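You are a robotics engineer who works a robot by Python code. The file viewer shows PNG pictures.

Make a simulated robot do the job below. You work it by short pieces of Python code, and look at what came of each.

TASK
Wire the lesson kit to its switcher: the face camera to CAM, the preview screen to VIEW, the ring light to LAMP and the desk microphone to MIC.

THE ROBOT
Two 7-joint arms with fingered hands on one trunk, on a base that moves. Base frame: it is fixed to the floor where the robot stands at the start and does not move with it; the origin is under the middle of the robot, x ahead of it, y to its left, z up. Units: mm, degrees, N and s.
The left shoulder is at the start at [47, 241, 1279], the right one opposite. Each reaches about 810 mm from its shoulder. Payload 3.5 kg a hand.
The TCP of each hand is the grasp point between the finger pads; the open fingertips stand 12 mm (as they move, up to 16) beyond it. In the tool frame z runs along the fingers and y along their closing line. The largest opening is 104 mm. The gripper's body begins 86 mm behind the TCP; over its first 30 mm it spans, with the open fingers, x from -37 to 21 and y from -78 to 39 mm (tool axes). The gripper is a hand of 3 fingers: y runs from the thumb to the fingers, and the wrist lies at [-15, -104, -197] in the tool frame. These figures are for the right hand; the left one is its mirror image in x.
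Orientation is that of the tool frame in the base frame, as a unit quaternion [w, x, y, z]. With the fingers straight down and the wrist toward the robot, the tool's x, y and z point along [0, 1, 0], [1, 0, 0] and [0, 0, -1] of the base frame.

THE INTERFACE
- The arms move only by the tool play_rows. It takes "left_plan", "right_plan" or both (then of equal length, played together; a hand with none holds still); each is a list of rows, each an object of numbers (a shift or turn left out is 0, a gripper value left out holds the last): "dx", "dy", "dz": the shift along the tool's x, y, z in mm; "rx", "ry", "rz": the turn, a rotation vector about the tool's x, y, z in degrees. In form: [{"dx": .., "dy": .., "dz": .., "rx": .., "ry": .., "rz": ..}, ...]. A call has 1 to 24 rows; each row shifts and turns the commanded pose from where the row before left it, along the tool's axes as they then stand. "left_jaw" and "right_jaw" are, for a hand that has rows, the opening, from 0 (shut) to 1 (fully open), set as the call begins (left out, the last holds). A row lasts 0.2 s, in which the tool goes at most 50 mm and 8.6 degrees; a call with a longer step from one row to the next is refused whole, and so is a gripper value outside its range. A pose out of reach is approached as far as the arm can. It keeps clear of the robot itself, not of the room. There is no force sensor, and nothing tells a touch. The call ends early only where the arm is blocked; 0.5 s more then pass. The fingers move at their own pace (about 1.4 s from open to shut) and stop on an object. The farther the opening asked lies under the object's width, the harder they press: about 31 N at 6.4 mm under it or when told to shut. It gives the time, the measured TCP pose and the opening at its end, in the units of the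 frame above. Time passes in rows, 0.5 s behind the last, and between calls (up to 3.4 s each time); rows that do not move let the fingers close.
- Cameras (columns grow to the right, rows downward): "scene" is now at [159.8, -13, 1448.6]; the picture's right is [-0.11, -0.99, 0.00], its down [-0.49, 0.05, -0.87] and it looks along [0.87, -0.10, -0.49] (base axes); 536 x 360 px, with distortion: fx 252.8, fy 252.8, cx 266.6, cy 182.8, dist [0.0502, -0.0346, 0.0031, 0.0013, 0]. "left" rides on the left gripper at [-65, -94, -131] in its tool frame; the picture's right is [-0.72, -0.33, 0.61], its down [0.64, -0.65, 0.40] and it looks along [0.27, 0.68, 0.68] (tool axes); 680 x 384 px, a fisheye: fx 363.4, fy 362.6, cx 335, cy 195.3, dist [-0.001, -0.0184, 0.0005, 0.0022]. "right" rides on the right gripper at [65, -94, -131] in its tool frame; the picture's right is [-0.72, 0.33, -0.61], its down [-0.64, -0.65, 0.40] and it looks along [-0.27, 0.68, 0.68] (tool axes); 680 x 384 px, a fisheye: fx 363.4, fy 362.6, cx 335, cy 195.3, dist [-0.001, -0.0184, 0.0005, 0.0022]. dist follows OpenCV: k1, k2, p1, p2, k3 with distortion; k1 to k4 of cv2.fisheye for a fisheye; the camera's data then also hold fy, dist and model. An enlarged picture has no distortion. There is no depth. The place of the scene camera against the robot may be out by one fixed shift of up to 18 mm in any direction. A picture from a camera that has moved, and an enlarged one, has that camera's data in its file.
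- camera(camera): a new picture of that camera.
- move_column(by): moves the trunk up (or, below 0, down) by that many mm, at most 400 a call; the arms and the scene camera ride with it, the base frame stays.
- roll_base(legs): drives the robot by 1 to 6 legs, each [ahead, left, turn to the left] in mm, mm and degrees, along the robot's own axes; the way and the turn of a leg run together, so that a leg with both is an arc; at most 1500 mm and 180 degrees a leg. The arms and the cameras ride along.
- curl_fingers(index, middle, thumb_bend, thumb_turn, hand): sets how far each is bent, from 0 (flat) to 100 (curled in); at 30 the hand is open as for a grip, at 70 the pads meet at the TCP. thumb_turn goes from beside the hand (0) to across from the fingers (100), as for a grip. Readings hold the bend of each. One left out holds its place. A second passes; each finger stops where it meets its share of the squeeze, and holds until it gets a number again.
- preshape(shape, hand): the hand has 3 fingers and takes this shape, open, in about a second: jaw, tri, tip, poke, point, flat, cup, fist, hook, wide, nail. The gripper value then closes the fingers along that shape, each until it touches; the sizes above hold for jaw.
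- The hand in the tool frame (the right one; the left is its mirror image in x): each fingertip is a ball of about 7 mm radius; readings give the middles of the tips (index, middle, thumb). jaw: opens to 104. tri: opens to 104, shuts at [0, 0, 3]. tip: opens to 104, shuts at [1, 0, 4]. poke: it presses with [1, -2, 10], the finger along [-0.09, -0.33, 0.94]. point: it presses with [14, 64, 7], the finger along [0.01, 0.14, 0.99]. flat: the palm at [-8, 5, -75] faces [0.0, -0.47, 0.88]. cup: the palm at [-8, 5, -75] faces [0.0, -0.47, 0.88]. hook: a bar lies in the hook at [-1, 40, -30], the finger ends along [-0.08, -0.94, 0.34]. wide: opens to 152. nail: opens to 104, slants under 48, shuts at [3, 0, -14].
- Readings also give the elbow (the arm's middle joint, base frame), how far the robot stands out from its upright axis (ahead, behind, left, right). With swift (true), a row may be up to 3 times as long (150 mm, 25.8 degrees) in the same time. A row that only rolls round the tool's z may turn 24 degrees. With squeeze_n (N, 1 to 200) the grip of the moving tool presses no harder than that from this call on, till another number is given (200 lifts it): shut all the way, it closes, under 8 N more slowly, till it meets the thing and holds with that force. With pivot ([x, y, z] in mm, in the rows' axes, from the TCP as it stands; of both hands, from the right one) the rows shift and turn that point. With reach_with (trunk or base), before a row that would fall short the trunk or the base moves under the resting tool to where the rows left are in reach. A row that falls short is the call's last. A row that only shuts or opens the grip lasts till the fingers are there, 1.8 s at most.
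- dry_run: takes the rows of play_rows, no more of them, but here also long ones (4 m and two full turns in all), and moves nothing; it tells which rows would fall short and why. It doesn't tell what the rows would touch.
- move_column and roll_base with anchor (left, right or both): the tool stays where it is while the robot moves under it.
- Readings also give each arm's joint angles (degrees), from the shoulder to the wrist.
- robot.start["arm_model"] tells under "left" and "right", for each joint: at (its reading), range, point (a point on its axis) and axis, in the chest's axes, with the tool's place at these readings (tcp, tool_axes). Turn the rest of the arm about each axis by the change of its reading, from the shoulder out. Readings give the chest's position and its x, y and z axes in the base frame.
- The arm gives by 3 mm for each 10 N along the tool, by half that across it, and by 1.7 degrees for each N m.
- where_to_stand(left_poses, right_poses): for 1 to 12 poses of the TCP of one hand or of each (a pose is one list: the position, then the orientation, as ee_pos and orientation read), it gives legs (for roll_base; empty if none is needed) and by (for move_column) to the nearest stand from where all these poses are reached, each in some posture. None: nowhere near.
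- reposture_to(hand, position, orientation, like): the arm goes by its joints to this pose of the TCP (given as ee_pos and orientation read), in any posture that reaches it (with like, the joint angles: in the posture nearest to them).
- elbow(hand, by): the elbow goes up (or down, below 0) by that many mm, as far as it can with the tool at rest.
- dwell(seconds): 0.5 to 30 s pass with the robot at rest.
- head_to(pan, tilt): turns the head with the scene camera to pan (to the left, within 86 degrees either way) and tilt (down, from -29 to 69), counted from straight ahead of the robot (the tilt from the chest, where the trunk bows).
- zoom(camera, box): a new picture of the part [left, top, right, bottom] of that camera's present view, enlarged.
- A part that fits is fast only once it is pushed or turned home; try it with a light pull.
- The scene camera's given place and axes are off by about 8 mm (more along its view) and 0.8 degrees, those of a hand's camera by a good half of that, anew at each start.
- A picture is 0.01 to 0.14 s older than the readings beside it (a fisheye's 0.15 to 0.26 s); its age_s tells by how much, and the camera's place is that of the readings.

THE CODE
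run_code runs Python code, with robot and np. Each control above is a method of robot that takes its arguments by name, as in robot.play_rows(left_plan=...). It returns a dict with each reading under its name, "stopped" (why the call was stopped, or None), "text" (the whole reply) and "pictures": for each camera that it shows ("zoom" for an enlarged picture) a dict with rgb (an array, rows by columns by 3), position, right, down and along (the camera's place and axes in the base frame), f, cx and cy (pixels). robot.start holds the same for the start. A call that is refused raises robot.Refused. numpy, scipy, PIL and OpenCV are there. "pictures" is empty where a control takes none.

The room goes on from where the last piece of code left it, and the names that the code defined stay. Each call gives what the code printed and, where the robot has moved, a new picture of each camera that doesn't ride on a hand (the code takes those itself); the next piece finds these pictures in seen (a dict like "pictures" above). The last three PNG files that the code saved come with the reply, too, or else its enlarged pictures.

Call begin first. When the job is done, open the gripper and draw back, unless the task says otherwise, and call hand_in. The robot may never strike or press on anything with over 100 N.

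Request:
begin()

```text
The code runs in /workdir/runs/start0.
t: 0.0
left_ee_pos: [525.9, 212.3, 976.1]
left_orientation: [-0.001, 0.707, 0.707, 0.0]
left_width: 103.8
left_shape: jaw
left_bend: [30.0, 30.0, 30.0, 97.0]
left_fingertips: [[-6.4, 59.0, 2.8], [10.8, 59.0, 4.1], [0.5, -59.2, 2.3]]
left_joint angles: [30.1, 16.1, -16.2, 107.5, 12.0, -92.0, 19.8]
left_elbow: [200.4, 315.5, 1030.1]
right_ee_pos: [455.7, -183.5, 1045.2]
right_orientation: [0.0, 0.707, 0.707, 0.0]
right_width: 103.7
right_shape: jaw
right_bend: [30.0, 30.0, 30.0, 97.0]
right_fingertips: [[6.5, 58.4, 3.0], [-11.6, 59.1, 4.4], [0.8, -58.7, 2.1]]
right_joint angles: [43.4, 35.4, -37.3, 127.4, 29.8, -103.8, 50.1]
right_elbow: [225.4, -399.5, 1096.7]
trunk travel left (down, up): [-375.0, 379.0]
robot x, y, heading: [-1.8, 2.7, 0.3]
stands out: [602.0, 240.0, 380.0, 475.0]
chest position: [26.9, 0.6, 1281.4]
chest axes: [[0.9972, 0.0, -0.0753], [0.0, 1.0, 0.0], [0.0753, 0.0, 0.9972]]
head pan, tilt: [-6.4, 29.3]
at 0 s; pictures: scene
```

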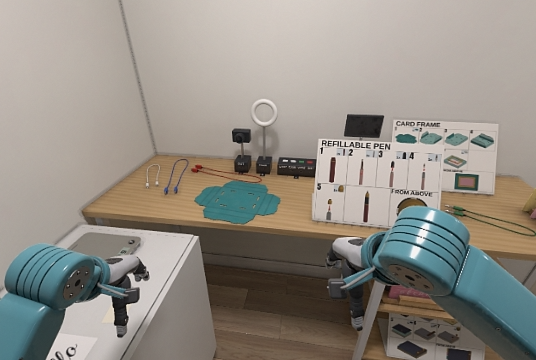

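```python
from PIL import Image
import cv2
print(robot.start.keys())
print(robot.start['arm_model'])
def save(p,name):
    Image.fromarray(np.asarray(p['rgb']).astype(np.uint8)).save(name)
r=robot.zoom(camera='scene',box=[215,90,335,190]); save(r['pictures']['zoom'],'a.png')
print({k:v for k,v in r['pictures']['zoom'].items() if k!='rgb'}, r['pictures']['zoom']['rgb'].shape)
r=robot.zoom(camera='scene',box=[130,130,290,230]); save(r['pictures']['zoom'],'b.png')
r=robot.zoom(camera='scene',box=[300,100,536,260]); save(r['pictures']['zoom'],'c.png')
```

```text
dict_keys(['stopped', 'text', 't', 'left_ee_pos', 'left_orientation', 'left_width', 'left_shape', 'left_bend', 'left_fingertips', 'left_joint angles', 'left_elbow', 'right_ee_pos', 'right_orientation', 'right_width', 'right_shape', 'right_bend', 'right_fingertips', 'right_joint angles', 'right_elbow', 'trunk travel left (down, up)', 'robot x, y, heading', 'stands out', 'chest position', 'chest axes', 'head pan, tilt', 'pictures', 'arm_model'])
{'left': {'at': [30.15, 16.09, -16.19, 107.51, 11.96, -91.95, 19.82], 'range': [[-66.0, 170.0], [-23.0, 147.0], [-147.0, 147.0], [2.0, 144.0], [-164.0, 164.0], [-115.0, 115.0], [-172.0, 172.0]], 'point': [[20.0, 173.5, 0.0], [20.0, 240.5, 0.0], [63.7, 265.6, -75.2], [190.5, 316.4, -238.7], [272.2, 291.5, -200.3], [401.6, 227.3, -77.9], [437.9, 227.3, -119.2]], 'axis': [[0.0, -1.0, 0.0], [0.8647, 0.0, 0.5022], [-0.4826, -0.2771, 0.8309], [-0.1074, -0.9227, -0.3701], [-0.6838, 0.3389, -0.6463], [-0.2547, -0.9408, -0.2238], [-0.6601, 0.0, 0.7511]], 'slides': [False, False, False, False, False, False, False], 'tcp': [520.6, 212.2, -266.7], 'tool_axes': [[-0.0001, 1.0, 0.0], [0.9972, 0.0001, 0.0752], [0.0752, 0.0, -0.9972]]}, 'right': {'at': [43.45, 35.43, -37.34, 127.4, 29.84, -103.82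, 50.07], 'range': [[-66.0, 170.0], [-23.0, 147.0], [-147.0, 147.0], [2.0, 144.0], [-164.0, 164.0], [-115.0, 115.0], [-172.0, 172.0]], 'point': [[20.0, -173.5, 0.0], [20.0, -240.5, 0.0], [70.7, -293.0, -53.5], [212.5, -401.1, -170.0], [267.3, -339.4, -125.8], [326.0, -198.4, -14.0], [362.3, -198.4, -55.3]], 'axis': [[0.0, -1.0, 0.0], [-0.726, 0.0, -0.6877], [0.5604, -0.5796, -0.5916], [0.1234, -0.6479, 0.7517], [0.3102, 0.7447, 0.5909], [0.5761, -0.6417, 0.5063], [0.6603, 0.0002, -0.751]], 'slides': [False, False, False, False, False, False, False], 'tcp': [445.0, -183.3, -202.8], 'tool_axes': [[-0.0002, 1.0, 0.0001], [0.9972, 0.0002, 0.0753], [0.0753, 0.0001, -0.9972]]}}
{'position': array([ 159.8,  -13. , 1448.6]), 'right': array([-0.112 , -0.9937,  0.    ]), 'down': array([-0.486 ,  0.0548, -0.8722]), 'along': array([ 0.8668, -0.0977, -0.4891]), 'f': 905.9, 'cx': 238.3, 'cy': 331.4, 'age_s': 0.089} (357, 536, 3)
at 0 s; pictures: a.png, b.png, c.png
```

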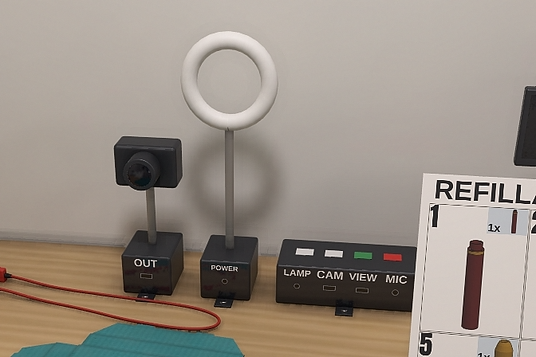

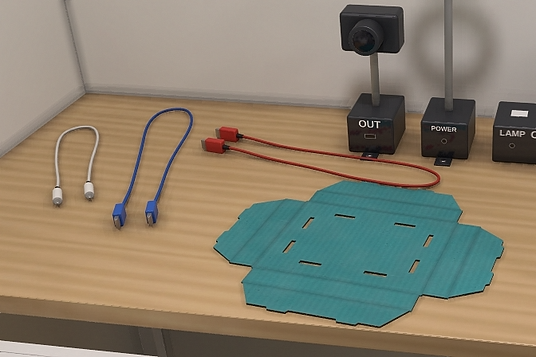

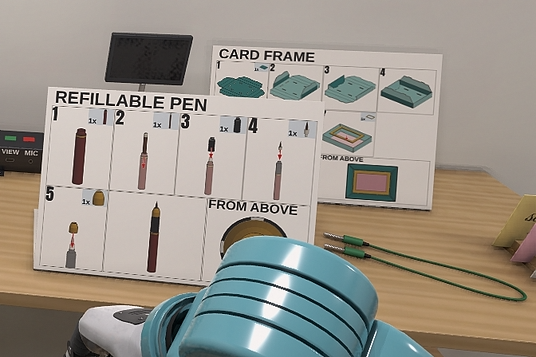

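```python
import json
ims=[]
for pan,tilt in [(50,35),(0,60),(-50,35)]:
    r=robot.head_to(pan=pan,tilt=tilt)
    p=r['pictures'].get('scene') or robot.camera(camera='scene')['pictures']['scene']
    ims.append(p)
    print(r['text'][:100], p['position'],p['along'])
for i,p in enumerate(ims):
    Image.fromarray(p['rgb']).resize((1072,720),Image.LANCZOS).save(f'{"abc"[i]}.png')
print(r['text'])
print({k:v for k,v in p.items() if k!='rgb'})
```

```text
t: 1.7
left_ee_pos: [525.9, 212.3, 976.1]
left_orientation: [-0.001, 0.707, 0.707, 0.0]
left_width:  [ 116.8   85.2 1437.5] [ 0.5283  0.6273 -0.5722]
t: 3.2
left_ee_pos: [525.9, 212.3, 976.1]
left_orientation: [-0.001, 0.707, 0.707, 0.0]
left_width:  [1.2590e+02 1.0000e-01 1.3947e+03] [ 0.4998  0.0012 -0.8661]
t: 4.8
left_ee_pos: [525.9, 212.3, 976.1]
left_orientation: [-0.001, 0.707, 0.707, 0.0]
left_width:  [ 116.6  -85.4 1437.4] [ 0.5269 -0.6279 -0.5728]
t: 4.8
left_ee_pos: [525.9, 212.3, 976.1]
left_orientation: [-0.001, 0.707, 0.707, 0.0]
left_width: 103.8
left_shape: jaw
left_bend: [30.0, 30.0, 30.0, 97.0]
left_fingertips: [[-6.4, 59.0, 2.8], [10.8, 59.0, 4.1], [0.5, -59.2, 2.3]]
left_joint angles: [30.1, 16.1, -16.2, 107.5, 12.0, -92.0, 19.8]
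left_elbow: [200.4, 315.5, 1030.1]
right_ee_pos: [455.7, -183.5, 1045.2]
right_orientation: [0.0, 0.707, 0.707, 0.0]
right_width: 103.7
right_shape: jaw
right_bend: [30.0, 30.0, 30.0, 97.0]
right_fingertips: [[6.5, 58.4, 3.0], [-11.6, 59.1, 4.4], [0.8, -58.7, 2.1]]
right_joint angles: [43.5, 35.4, -37.3, 127.4, 29.8, -103.8, 50.1]
right_elbow: [225.4, -399.5, 1096.7]
trunk travel left (down, up): [-375.0, 379.0]
robot x, y, heading: [-1.8, 2.7, 0.3]
stands out: [602.0, 240.0, 380.0, 475.0]
chest position: [26.9, 0.6, 1281.4]
chest axes: [[0.9972, 0.0, -0.0753], [0.0, 1.0, 0.0], [0.0753, 0.0, 0.9972]]
head pan, tilt: [-50.0, 34.9]
{'position': array([ 116.6,  -85.4, 1437.4]), 'right': array([-0.7661, -0.6428,  0.    ]), 'down': array([-0.3682,  0.4388, -0.8197]), 'along': array([ 0.5269, -0.6279, -0.5728]), 'f': 252.8, 'cx': 266.6, 'cy': 182.8, 'fy': 252.8, 'dist': array([ 0.0502, -0.0346,  0.0031,  0.0013,  0.    ]), 'model': 'radial', 'age_s': 0.086}
at 5 s; pictures: scene, a.png, b.png, c.png
```

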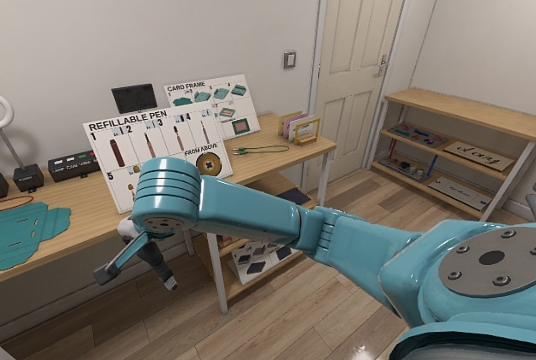

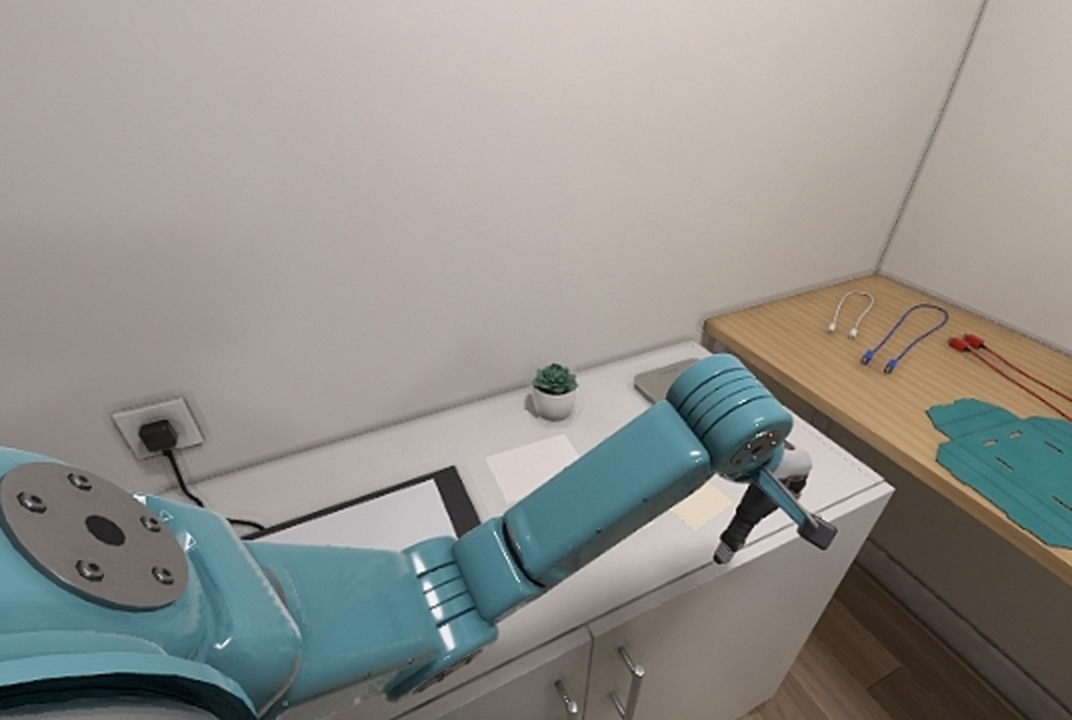

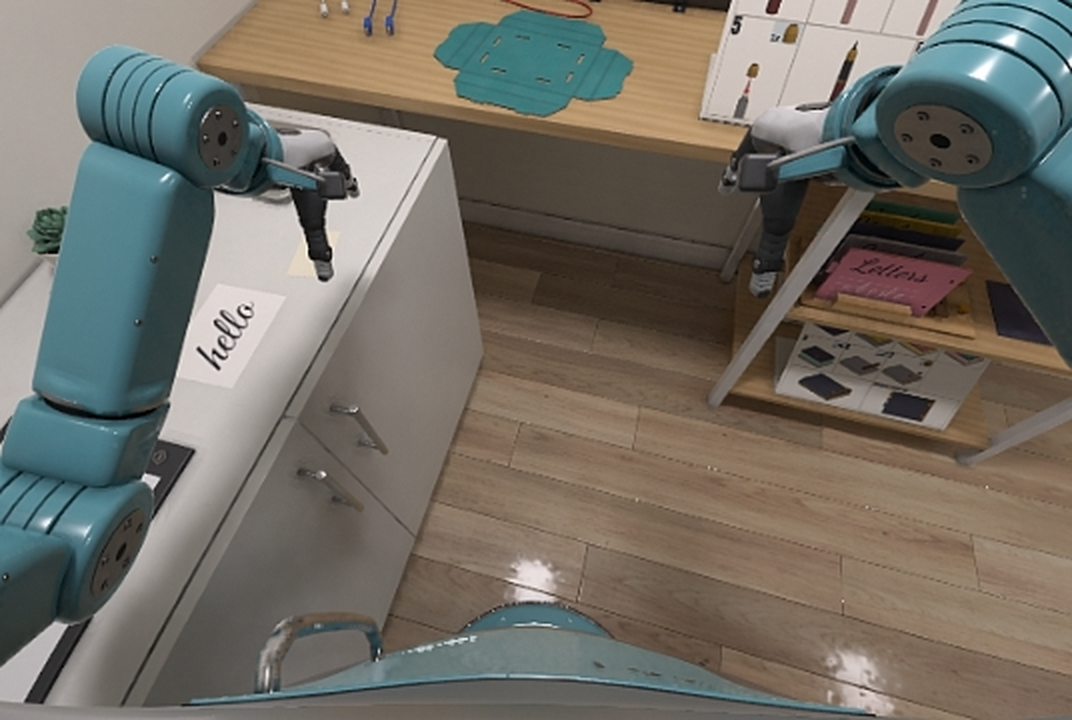

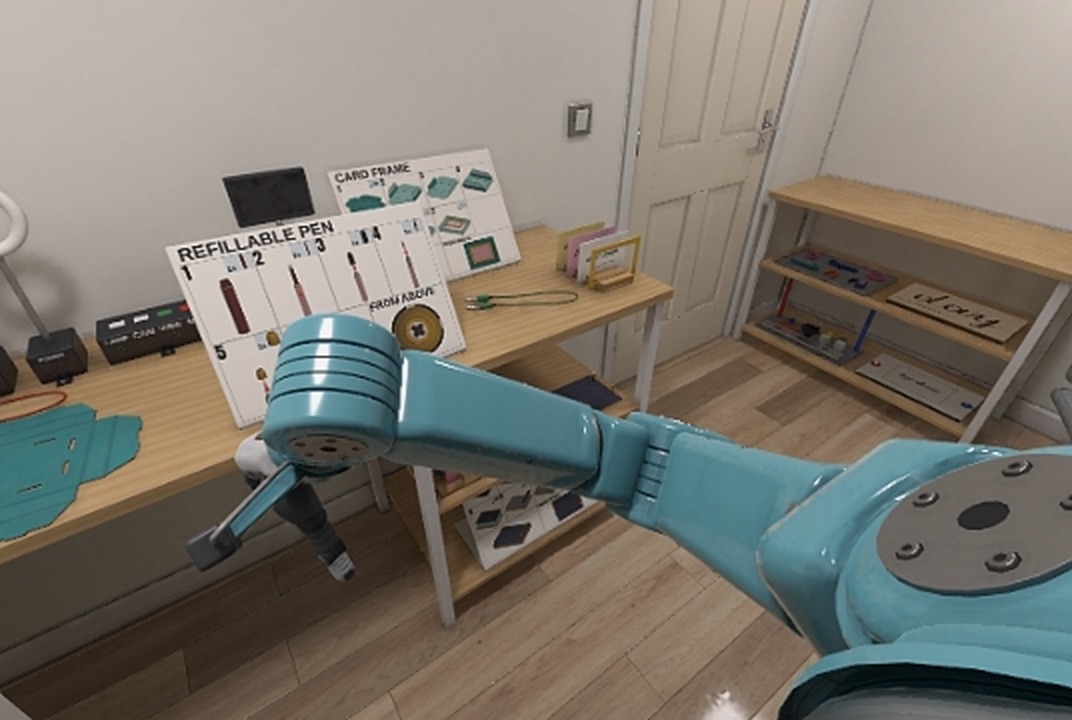

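```python
from scipy.spatial.transform import Rotation as Rot
from scipy.optimize import least_squares
from PIL import ImageDraw
np.set_printoptions(precision=2,suppress=True,linewidth=160)
def camR(p): return np.stack([p['right'],p['down'],p['along']],1)
def Kof(p): return np.array([[p['f'],0,p['cx']],[0,p.get('fy',p['f']),p['cy']],[0,0,1.]])
def ray(p,u,v):
    pt=np.array([[[u,v]]],float)
    if 'dist' in p and p['dist'] is not None:
        if p['model']=='radial': x=cv2.undistortPoints(pt,Kof(p),np.array(p['dist'],float))[0,0]
        else: x=cv2.fisheye.undistortPoints(pt,Kof(p),np.array(p['dist'],float))[0,0]
    else: x=np.array([(u-p['cx'])/p['f'],(v-p['cy'])/p.get('fy',p['f'])])
    d=camR(p)@np.array([x[0],x[1],1]); return np.array(p['position'],float), d/np.linalg.norm(d)
def proj(p,X):
    X=np.atleast_2d(np.array(X,float)); c=(X-p['position'])@camR(p)
    if 'dist' in p and p['dist'] is not None:
        if p['model']=='radial': o=cv2.projectPoints(c.reshape(-1,1,3),np.zeros(3),np.zeros(3),Kof(p),np.array(p['dist'],float))[0]
        else: o=cv2.fisheye.projectPoints(c.reshape(-1,1,3),np.zeros(3),np.zeros(3),Kof(p),np.array(p['dist'],float))[0]
        return o.reshape(-1,2).squeeze()
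    return np.stack([p['cx']+p['f']*c[:,0]/c[:,2],p['cy']+p.get('fy',p['f'])*c[:,1]/c[:,2]],1).squeeze()
def onz(p,u,v,z):
    o,d=ray(p,u,v); return o+d*(z-o[2])/d[2]
def onplane(p,u,v,P,n):
    o,d=ray(p,u,v); return o+d*np.dot(np.array(P)-o,n)/np.dot(d,n)
def tri(obs):
    A=np.zeros((3,3));b=np.zeros(3);rs=[]
    for p,u,v in obs:
        o,d=ray(p,u,v);M=np.eye(3)-np.outer(d,d);A+=M;b+=M@o;rs.append((o,d))
    X=np.linalg.solve(A,b)
    return X,np.array([np.linalg.norm(np.cross(X-o,d)) for o,d in rs])
def cam(c): return robot.camera(camera=c)['pictures'][c]
def zoom(c,box): return robot.zoom(camera=c,box=[int(round(b)) for b in box])['pictures']['zoom']
def big(p,name,s=2):
    im=Image.fromarray(p['rgb']); im.resize((int(im.width*s),int(im.height*s)),Image.LANCZOS).save(name)
P={}
P['L0'],P['D0'],P['R0']=ims
P['S0']=robot.start['pictures']['scene']
r=robot.move_column(by=300)
print(r['text'])
r=robot.head_to(pan=-12,tilt=38)
P['S1']=cam('scene'); big(P['S1'],'a.png')
big(P['S0'],'b.png')
```

```text
t: 8.9
left_ee_pos: [526.0, 211.8, 1274.8]
left_orientation: [-0.001, 0.707, 0.707, 0.0]
left_width: 103.8
left_shape: jaw
left_bend: [30.0, 30.0, 30.0, 97.0]
left_fingertips: [[-6.4, 59.0, 2.8], [10.8, 59.0, 4.1], [0.5, -59.2, 2.3]]
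left_joint angles: [29.6, 13.6, -15.3, 100.6, 11.0, -89.6, 17.2]
left_elbow: [190.6, 302.7, 1335.3]
right_ee_pos: [455.3, -185.0, 1345.6]
right_orientation: [0.0, 0.707, 0.707, 0.0]
right_width: 103.7
right_shape: jaw
right_bend: [30.0, 30.0, 30.0, 97.0]
right_fingertips: [[6.5, 58.4, 3.0], [-11.6, 59.1, 4.4], [0.8, -58.7, 2.1]]
right_joint angles: [37.3, 28.4, -31.1, 121.3, 25.0, -104.5, 41.0]
right_elbow: [204.9, -371.4, 1377.7]
trunk travel left (down, up): [-675.0, 79.0]
robot x, y, heading: [-1.8, 2.7, 0.3]
stands out: [602.0, 240.0, 366.0, 443.0]
chest position: [0.9, -0.6, 1578.6]
chest axes: [[1.0, 0.0, -0.0017], [0.0, 1.0, 0.0], [0.0017, 0.0, 1.0]]
head pan, tilt: [-50.0, 34.9]
at 10 s; pictures: scene, a.png, b.png
```

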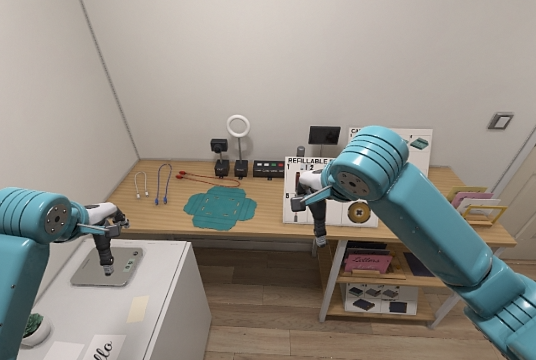

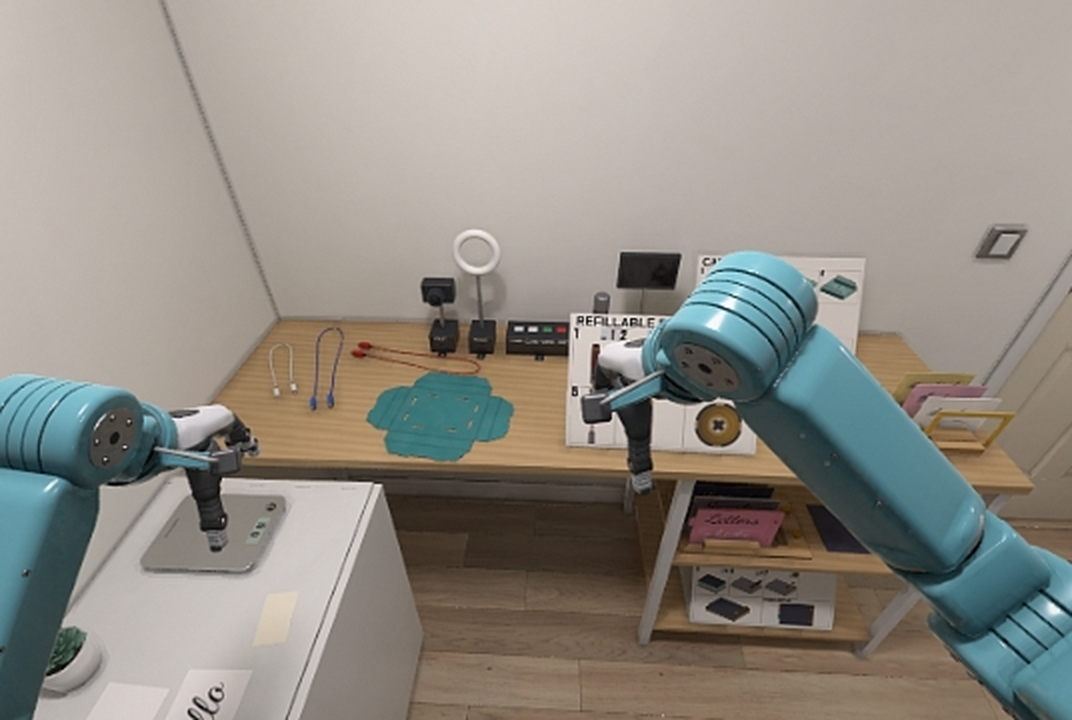

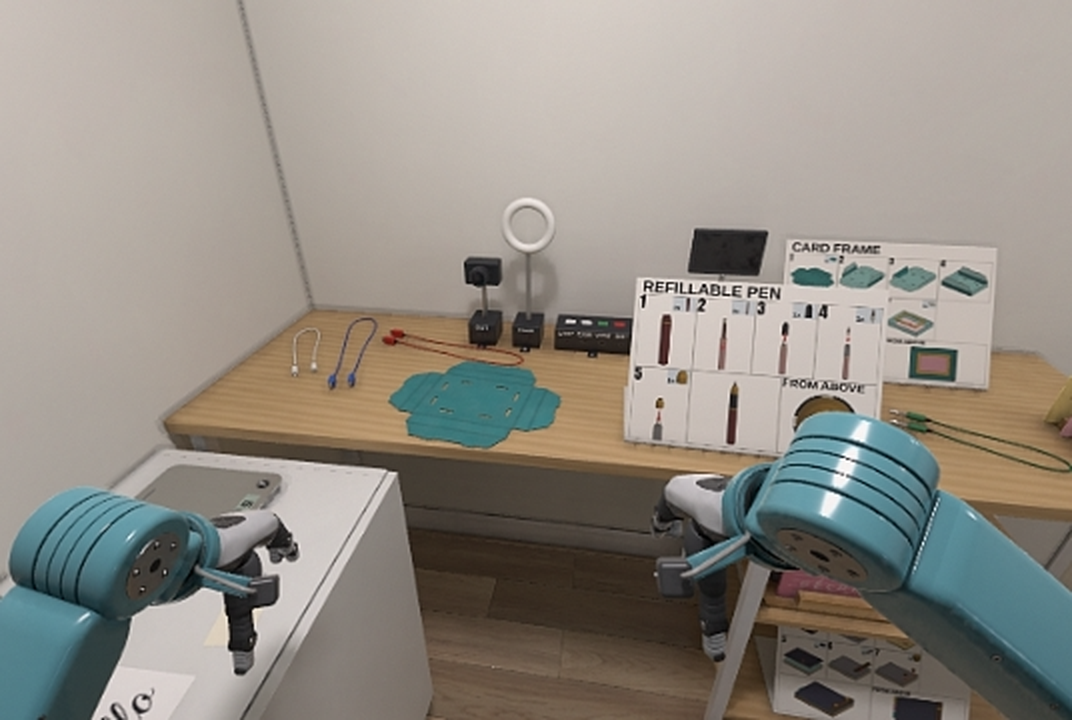

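```python
def T2(a,b,pa='S0',pb='S1'):
    return tri([(P[pa],a[0]/2-.25,a[1]/2-.25),(P[pb],b[0]/2-.25,b[1]/2-.25)])
for n,a,b in [('desk back left',(313,309),(279,320)),('cab corner',(398,473),(382,484)),('ring',(528,225),(477,252)),('poster TL',(637,278),(570,313)),('poster BL',(624,441),(566,446)),
 ('blue plug L',(332,383),(313,404)),('white L',(295,371),(277,393)),('red1',(396,333),(365,345)),('screen TL',(695,229),(620,251)),('screen TR',(768,231),(681,253)),('sw tab',(592,354),(539,358)),('lamp tab',(526,349),(481,355)),('card TR',(997,248),(865,258)),('cam lens',(479,277),(435,297))]:
    print(n,*T2(a,b))
for n,uv in [('cab floor',(423,637)),('leg',(643,643)),('leg2',(865,655))]:
    print(n,onz(P['S1'],uv[0]/2,uv[1]/2,0))
for uv in [(483,355),(417,540),(712,405),(965,463)]: print(onz(P['D0'],uv[0]/2,uv[1]/2,0))
z=zoom('scene',[200,105,350,205]); save(z,'a.png')
z=zoom('scene',[120,150,260,240]); save(z,'b.png')
```

```text
desk back left [1587.62  468.8   873.53] [0.27 0.27]
cab corner [933.69 160.79 794.22] [0.57 0.57]
ring [1328.96 -132.46 1161.99] [0.98 0.98]
poster TL [1047.39 -307.29 1126.46] [1.56 1.56]
poster BL [ 899.76 -267.38  858.99] [0.17 0.17]
blue plug L [1168.57  322.26  865.52] [0.75 0.75]
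white L [1230.09  416.86  867.58] [1.01 1.01]
red1 [1383.63  205.96  879.97] [3.26 3.26]
screen TL [1261.21 -499.08 1158.82] [2.5 2.5]
screen TR [1209.79 -642.1  1162.37] [1.52 1.52]
sw tab [1233.23 -277.67  867.96] [0.09 0.09]
lamp tab [1290.79 -120.15  861.32] [0.74 0.74]
card TR [ 1139.85 -1128.27  1129.78] [2.39 2.39]
cam lens [1337.51  -12.63 1039.11] [0.22 0.22]
cab floor [955.63 166.58   0.  ]
leg [ 788.32 -529.79    0.  ]
leg2 [  613.53 -1204.64     0.  ]
[969.88 163.97   0.  ]
[399.86 307.52   0.  ]
[ 794.98 -539.34    0.  ]
[  620.7 -1212.9     0. ]
at 10 s; pictures: a.png, b.png
```

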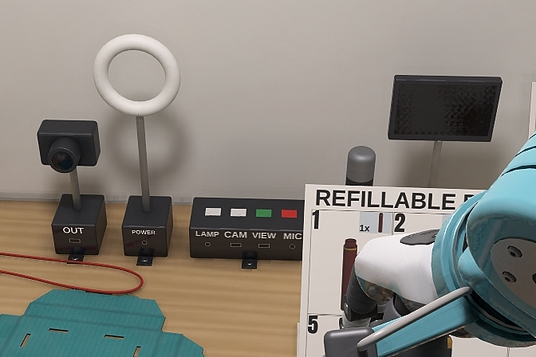

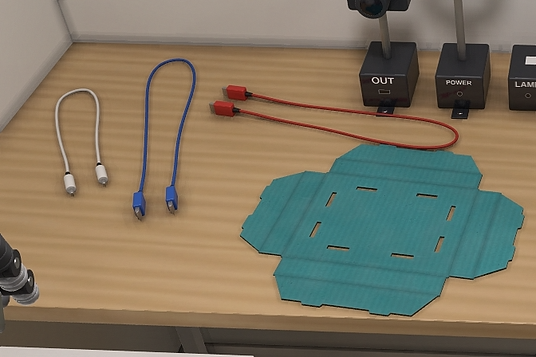

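```python
r=robot.roll_base(legs=[[0,0,-14.6],[450,30,0]])
print(r['text'])
r=robot.head_to(pan=0,tilt=48)
P['S2']=cam('scene'); big(P['S2'],'a.png')
P['l2']=cam('left'); P['r2']=cam('right')
big(P['l2'],'b.png',1.5); big(P['r2'],'c.png',1.5)
```

```text
t: 14.6
left_ee_pos: [1003.8, -11.5, 1276.7]
left_orientation: [0.0, 0.791, 0.612, 0.0]
left_width: 103.8
left_shape: jaw
left_bend: [30.0, 30.0, 30.0, 97.0]
left_fingertips: [[-6.4, 59.0, 2.8], [10.8, 59.0, 4.1], [0.5, -59.2, 2.3]]
left_joint angles: [29.7, 13.6, -15.3, 100.6, 11.0, -89.7, 17.2]
left_elbow: [702.4, 162.1, 1333.9]
right_ee_pos: [835.0, -376.6, 1345.5]
right_orientation: [0.0, 0.791, 0.611, 0.001]
right_width: 103.7
right_shape: jaw
right_bend: [30.0, 30.0, 30.0, 97.0]
right_fingertips: [[6.5, 58.4, 3.0], [-11.6, 59.1, 4.4], [0.8, -58.7, 2.1]]
right_joint angles: [37.4, 28.3, -31.1, 121.3, 25.0, -104.6, 41.0]
right_elbow: [544.1, -496.1, 1377.6]
trunk travel left (down, up): [-673.0, 81.0]
robot x, y, heading: [441.9, -84.8, -14.5]
stands out: [602.0, 240.0, 367.0, 443.0]
chest position: [441.7, -84.2, 1579.6]
chest axes: [[0.9677, -0.252, -0.001], [0.252, 0.9677, 0.0], [0.001, -0.0002, 1.0]]
head pan, tilt: [-12.1, 37.9]
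at 16 s; pictures: scene, a.png, b.png, c.png
```

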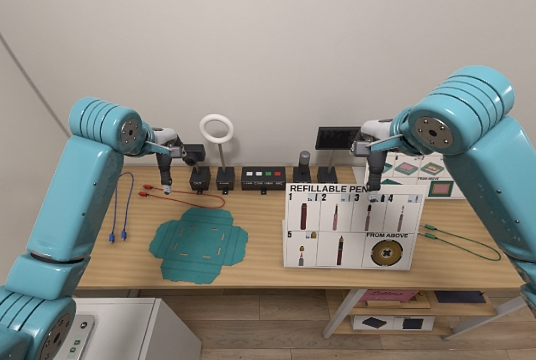

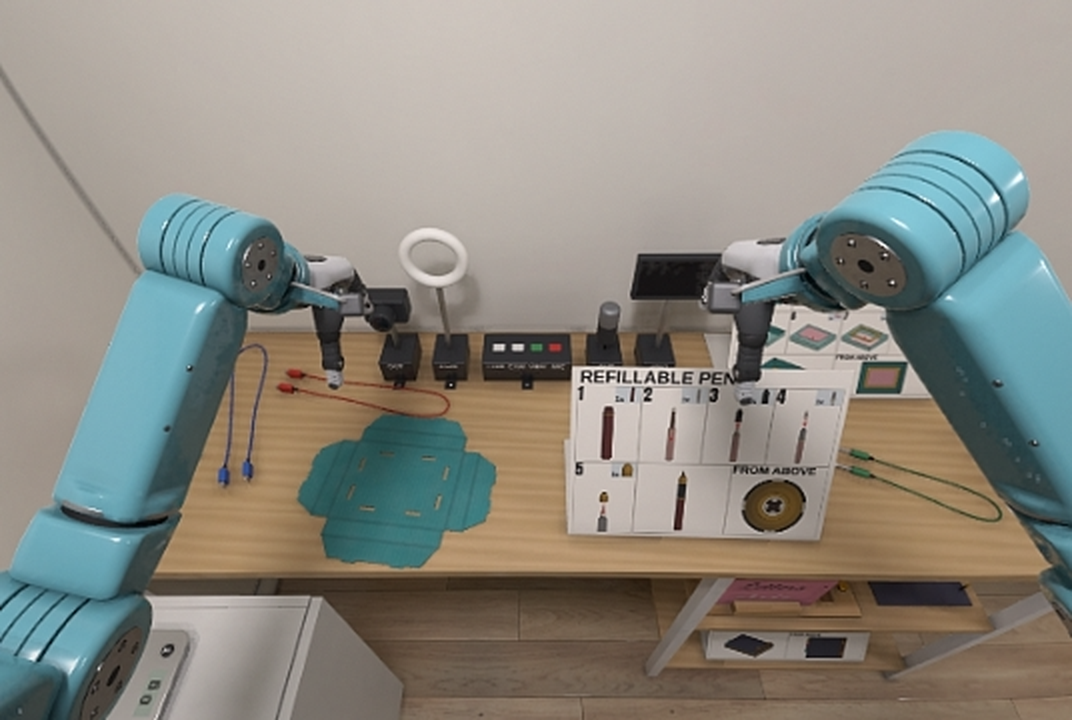

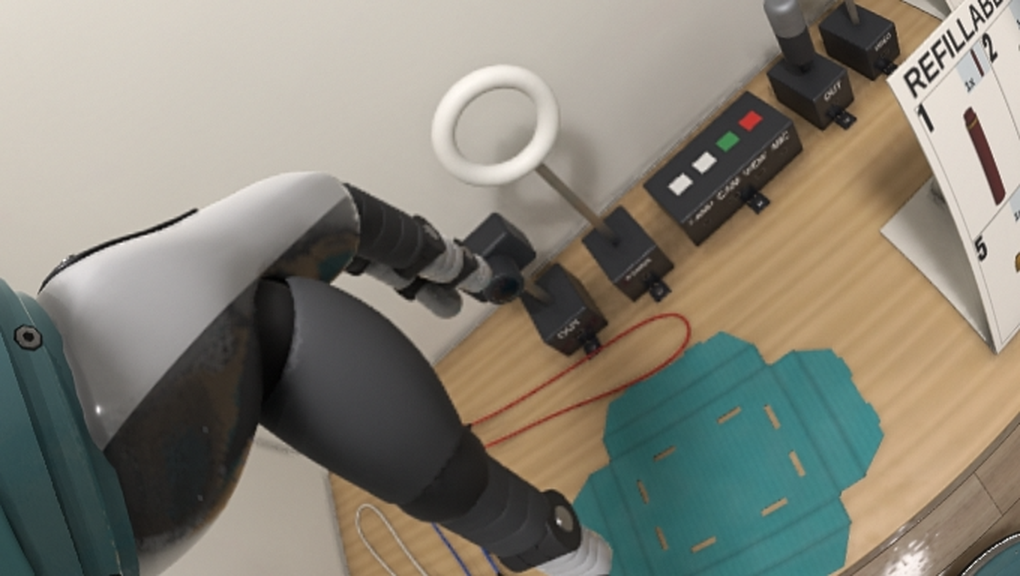

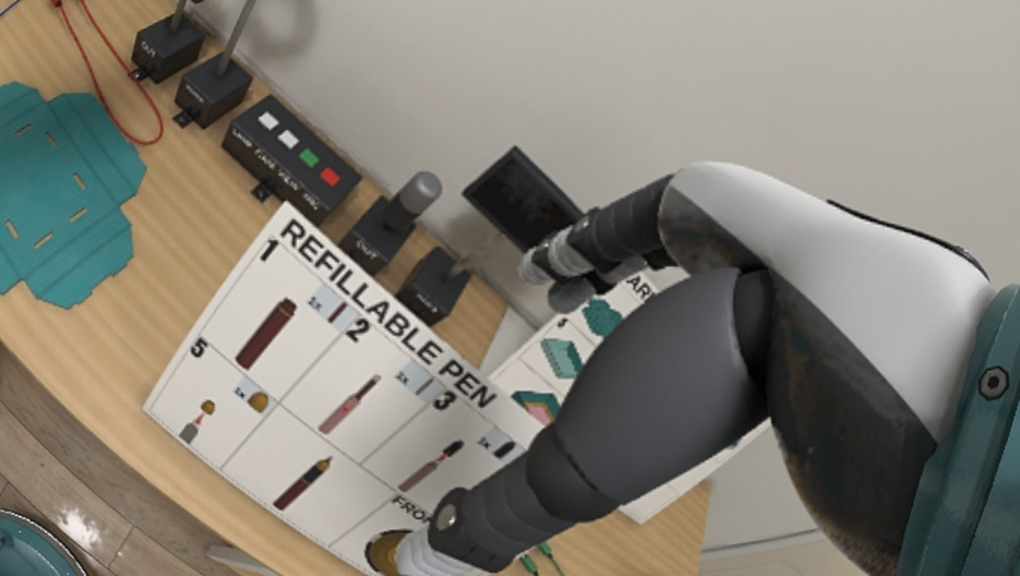

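```python
def sheet(ps,name,cols=2,s=1):
    ims=[Image.fromarray(p['rgb'] if isinstance(p,dict) else p) for p in ps]
    ims=[i.resize((int(i.width*s),int(i.height*s)),Image.LANCZOS) for i in ims]
    w=max(i.width for i in ims);h=max(i.height for i in ims)
    rows=(len(ims)+cols-1)//cols
    S=Image.new('RGB',(w*cols,h*rows))
    for k,i in enumerate(ims): S.paste(i,((k%cols)*w,(k//cols)*h))
    S.save(name)
Z=[zoom('scene',[185,150,245,200]),zoom('scene',[235,155,295,200]),zoom('scene',[125,170,185,210]),zoom('scene',[95,215,155,255]),zoom('scene',[405,210,465,250]),zoom('left',[500,0,620,90])]
sheet(Z,'a.png',2)
print([z['rgb'].shape for z in Z])
```

```text
[(357, 536, 3), (357, 536, 3), (357, 536, 3), (357, 536, 3), (357, 536, 3), (680, 680, 3)]
at 16 s; pictures: none, as the robot has not moved
```

View /workdir/runs/start0/a.png

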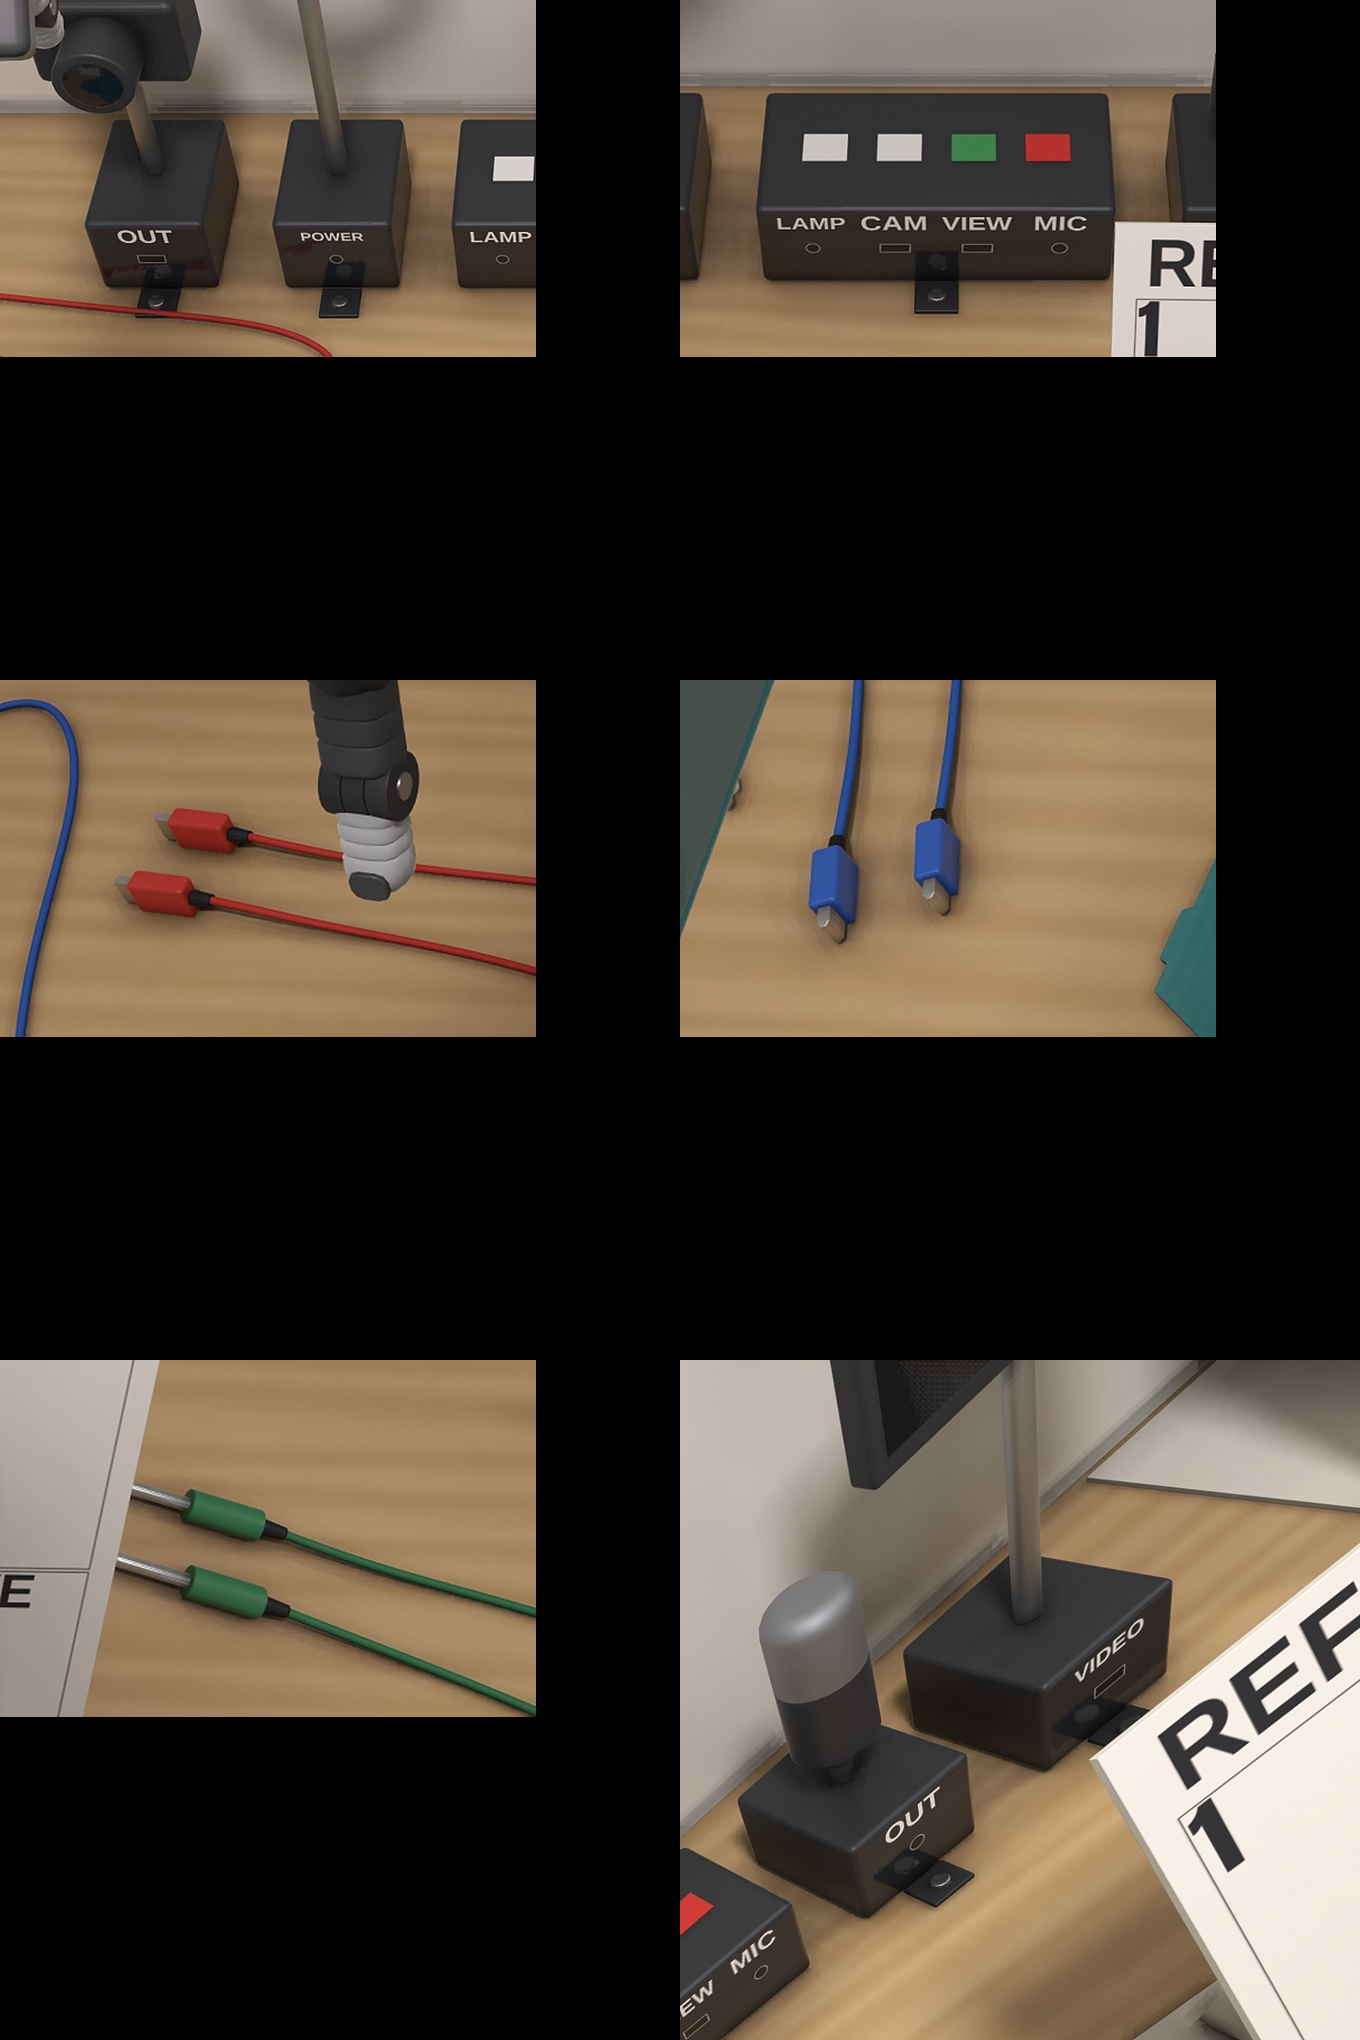

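```python
TH=np.radians(-14.4)
RD=Rot.from_euler('z',TH).as_matrix()   # desk->base
def D(X): return np.array(X,float)@RD
def B(X): return np.array(X,float)@RD.T
def t3(s=None,l=None,r=None):
    o=[]
    if s: o.append((P['S2'],s[0]/2-.25,s[1]/2-.25))
    if l: o.append((P['l2'],l[0]/1.5-.17,l[1]/1.5-.17))
    if r: o.append((P['r2'],r[0]/1.5-.17,r[1]/1.5-.17))
    X,e=tri(o); return D(X),e
print('poster TL',*t3((572,367),(888,79),(285,202)))
print('poster BL',*t3((568,533),(997,353),(144,408)))
print('red btn',*t3((555,347),(750,121),(330,177)))
print('white btn',*t3((499,347),(680,185),(267,120)))
print('sw tab',*t3((527,384),(758,203),(261,192)))
print('lamp tab',*t3((450,385),(659,291),(183,119)))
print('cam tab',*t3((399,384),(591,345),(139,75)))
print('mic top',*t3((610,308),None,(427,183)))
print('screen TL',*t3((638,254),None,(515,147)))
print('screen BL',*t3((631,298),None,(463,194)))
print('foot corner',*t3((565,440),(881,231)))
print('ring',*t3((433,258),(496,125)))
for n,uv in [('posterBR',(820,541)),('edge L',(160,573)),('edge R',(1040,575)),('back L',(280,333)),('back R',(700,335)),('green1',(858,455)),('green2',(860,471)),('green loop',(1000,515)),('blue1',(223,475)),('blue2',(247,468)),('red1',(297,373)),('red2',(286,387)),('card BL',(940,398)),('cardfoot',(705,336))]:
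    print(n,D(onz(P['S2'],uv[0]/2,uv[1]/2,860)))
print('posterTR',D(onz(P['S2'],853/2,370/2,1126)))
print(D([441.9,-84.8,0]))
```

```text
poster TL [1081.67  -30.77 1120.82] [4.58 3.66 1.47]
poster BL [932.76 -28.25 866.07] [4.77 1.21 4.71]
red btn [1312.88  -15.2   925.28] [7.31 5.8  2.71]
white btn [1304.5   103.8   934.54] [6.53 6.76 1.77]
sw tab [1251.59   44.85  877.2 ] [5.83 5.71 2.29]
lamp tab [1248.3   204.96  881.01] [1.84 5.3  3.48]
cam tab [1249.85  310.53  882.93] [2.73 5.06 3.39]
mic top [1239.94 -111.37 1102.3 ] [4.03 4.03]
screen TL [1313.57 -158.59 1163.5 ] [6.85 6.85]
screen BL [1247.4  -147.08 1118.4 ] [4.66 4.66]
foot corner [1124.23  -35.2   855.44] [2.95 2.95]
ring [1360.47  215.41 1122.74] [6.3 6.3]
posterBR [ 920.75 -461.89  860.  ]
edge L [871.06 638.14 860.  ]
edge R [ 863.96 -800.31  860.  ]
back L [1430.88  629.67  860.  ]
back R [1420.45 -372.41  860.  ]
green1 [1090.94 -599.62  860.  ]
green2 [1056.07 -588.21  860.  ]
green loop [ 969.15 -796.24  860.  ]
blue1 [1050.43  608.95  860.  ]
blue2 [1064.8   569.94  860.  ]
red1 [1303.64  550.43  860.  ]
red2 [1263.5   561.53  860.  ]
card BL [1231.29 -830.4   860.  ]
cardfoot [1417.04 -383.42  860.  ]
posterTR [1074.49 -461.05 1126.  ]
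[449.11  27.76   0.  ]
at 16 s; pictures: none, as the robot has not moved
```

```python
S={}
def upd(r):
    if 'left_ee_pos' in r: S.update({k:v for k,v in r.items() if k not in('pictures','text')})
    if r.get('stopped'): print('STOPPED:',r['stopped'])
    return r
def qR(q): return Rot.from_quat([q[1],q[2],q[3],q[0]]).as_matrix()
def Rq(R):
    q=Rot.from_matrix(R).as_quat(); return [float(q[3]),float(q[0]),float(q[1]),float(q[2])]
def pose(h):  # desk frame
    return D(S[h+'_ee_pos']), RD.T@qR(S[h+'_orientation'])
def rot(ax,deg):
    ax={'u':[1,0,0],'v':[0,1,0],'z':[0,0,1]}.get(ax,ax) if isinstance(ax,str) else ax
    ax=np.array(ax,float); return Rot.from_rotvec(ax/np.linalg.norm(ax)*np.radians(deg)).as_matrix()
R_FWD=np.array([[0,1,0],[1,0,0],[0,0,-1.]]).T   # fingers down, wrist toward robot
R_SIDE={'right':rot('z',90)@R_FWD,'left':rot('z',-90)@R_FWD}
def mkrows(p0,R0,way,step=30,astep=6):
    rows=[];p,R=np.array(p0,float),R0
    for (p1,R1) in way:
        p1=np.array(p1,float)
        if R1 is None: R1=R
        rv=Rot.from_matrix(R.T@R1).as_rotvec()
        n=int(max(1,np.ceil(np.linalg.norm(p1-p)/step),np.ceil(np.degrees(np.linalg.norm(rv))/astep)))
        dp=(p1-p)/n; dR=Rot.from_rotvec(rv/n).as_matrix(); a=np.degrees(rv/n)
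        for i in range(n):
            d=R.T@dp
            rows.append(dict(dx=float(d[0]),dy=float(d[1]),dz=float(d[2]),rx=float(a[0]),ry=float(a[1]),rz=float(a[2])))
            R=R@dR
        p=p1;R=R1
    return rows
def play(h,rows,jaw=None,**kw):
    for i in range(0,len(rows),24):
        a={h+'_plan':rows[i:i+24]}
        if jaw is not None and i==0: a[h+'_jaw']=float(jaw)
        r=upd(robot.play_rows(**a,**kw))
        if r.get('stopped'): break
    return r
def show(h):
    p,R=pose(h); print(h,'tcp',p,'y',R[:,1],'z',R[:,2],'w',S[h+'_width'],'elbow',D(S[h+'_elbow']),'wrist',p+R@WR[h],'q',S[h+'_joint angles'])
WR={'right':np.array([-15,-104,-197.]),'left':np.array([15,-104,-197.])}
def go(h,p=None,R=None,step=30,astep=6,jaw=None,via=(),q=False,**kw):
    p0,R0=pose(h)
    if p is None:p=p0
    r=play(h,mkrows(p0,R0,list(via)+[(p,R)],step,astep),jaw,**kw)
    p1,R1=pose(h)
    e=np.linalg.norm(p1-p)
    if e>3: print('!! off by',p1-p)
    if not q: show(h)
    return r
def dry(h,way):
    p0,R0=pose(h)
    rows=mkrows(p0,R0,way,step=2000,astep=170)
    r=robot.dry_run(**{h+'_plan':rows}); return r['text']
def base():
    x,y,hd=S['robot x, y, heading']; print('base',D([x,y,0])[:2],'hd',round(hd-np.degrees(TH),1),'chest',D(S['chest position']),'bow',round(np.degrees(np.arcsin(-S['chest axes'][0][2])),1),'out',S['stands out'],'travel',S['trunk travel left (down, up)'])
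r=upd(robot.move_column(by=-200))
base(); show('left'); show('right')
print(dry('left',[([1000,560,1076],R_FWD),([980,600,980],R_FWD)]))
```

```text
base [449.23  27.69] hd -0.1 chest [ 459.27   27.58 1379.1 ] bow 1.7 out [602.0, 240.0, 361.0, 420.0] travel [-473.0, 281.0]
left tcp [ 975.02  239.3  1076.6 ] y [ 1. -0.  0.] z [ 0.  0. -1.] w 103.8 elbow [ 641.03  328.95 1130.6 ] wrist [ 871.06  254.55 1273.6 ] q [29.3, 12.6, -13.7, 103.5, 9.8, -91.1, 16.0]
right tcp [ 902.58 -154.9  1145.9 ] y [ 1. -0.  0.] z [ 0.  0. -1.] w 103.7 elbow [ 654.53 -322.76 1158.7 ] wrist [ 797.97 -169.55 1342.6 ] q [34.9, 23.7, -26.0, 123.8, 20.4, -108.1, 35.9]
every row is in reach
left fingertips at the last pose, as now bent (base frame): [[1153.0, 317.0, 976.0], [1158.0, 333.0, 975.0], [1041.0, 352.0, 977.0]]
at 19 s; pictures: scene
```

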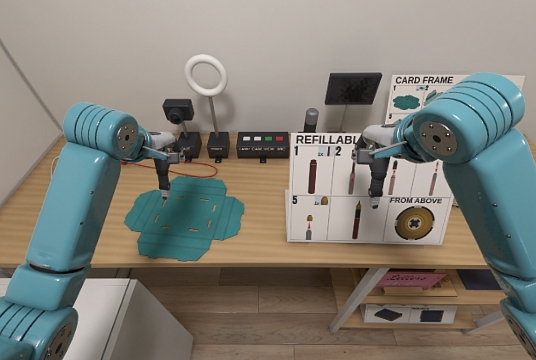

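```python
go('left',[960,590,930],R_FWD,via=[([975,560,1076],R_FWD)])
p=cam('left'); big(p,'a.png',1.5)
def zat(c,X,half,p=None,asp=1.0):
    p=p or cam(c); u,v=proj(p,B(X)); H,W=p['rgb'].shape[:2]
    hx,hy=half*asp,half
    u=min(max(u,hx),W-hx); v=min(max(v,hy),H-hy)
    return zoom(c,[u-hx,v-hy,u+hx,v+hy])
z=zat('left',[1055,590,870],55,p); save(z,'b.png')
```

```text
left tcp [961.84 588.18 928.7 ] y [ 1. -0.  0.] z [ 0. -0. -1.] w 103.8 elbow [ 633.64  449.81 1189.1 ] wrist [ 857.81  603.99 1125.62] q [34.2, 35.5, 10.6, 39.8, 47.3, -52.8, -42.9]
at 22 s; pictures: scene, a.png, b.png
```

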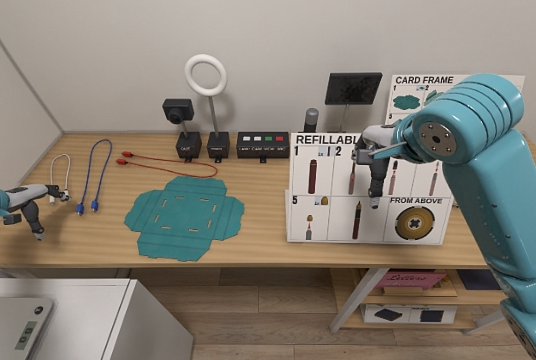

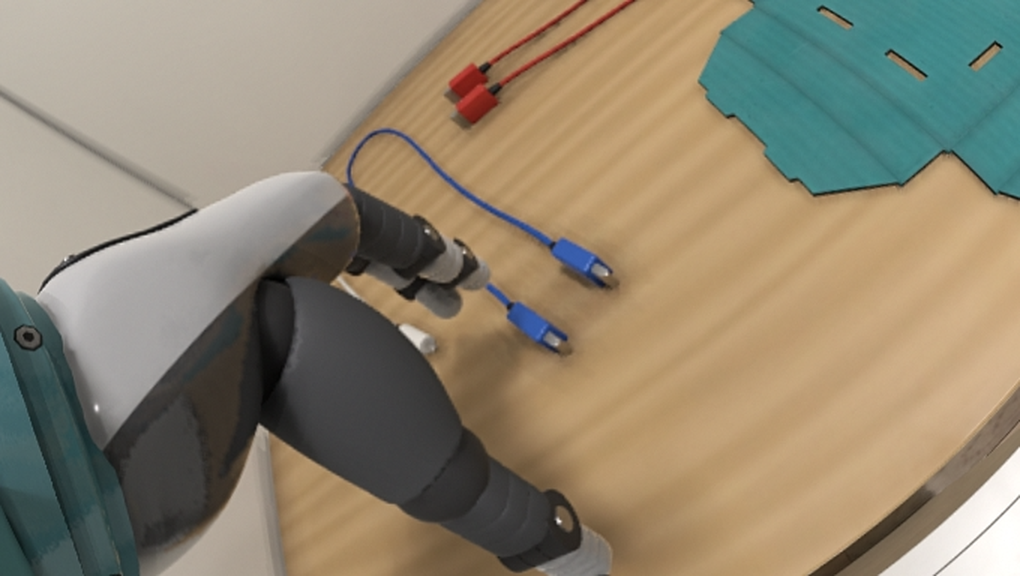

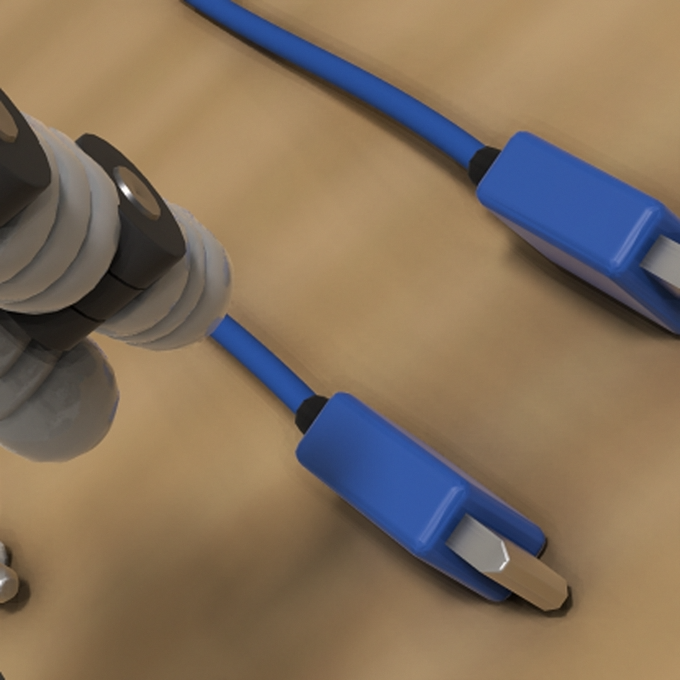

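```python
go('left',[960,300,1000],R_SIDE['left'],via=[([960,590,1000],R_FWD)],jaw=0.2)
p=cam('left')
im=Image.fromarray(p['rgb']).resize((1020,576),Image.LANCZOS); d=ImageDraw.Draw(im)
pp,R=pose('left')
for X,c in [([0,0,0],'red'),([20,0,3],'yellow'),([35,0,3],'yellow'),([-20,0,3],'cyan'),([-35,0,3],'cyan')]+[(t,'lime') for t in S['left_fingertips']]:
    u,v=(proj(p,B(pp+R@np.array(X,float)))+.5)*1.5; d.ellipse([u-3,v-3,u+3,v+3],fill=c)
im.save('a.png'); print(S['left_fingertips'],S['left_bend'])
z=zat('scene',pp+[0,50,90],75,asp=1.3); big(z,'b.png',1.6)
```

```text
left tcp [958.38 301.3  999.8 ] y [ 0.   -1.   -0.01] z [-0.    0.01 -1.  ] w 20.2 elbow [ 695.93  380.94 1197.8 ] wrist [ 973.85  404.19 1197.35] q [45.8, 23.1, -14.4, 53.7, 63.6, -95.9, -88.8]
[[-6.0, 17.5, 4.0], [10.7, 16.5, 4.0], [-0.1, -19.0, 2.7]] [62.0, 62.0, 62.0, 100.0]
at 26 s; pictures: scene, a.png, b.png
```

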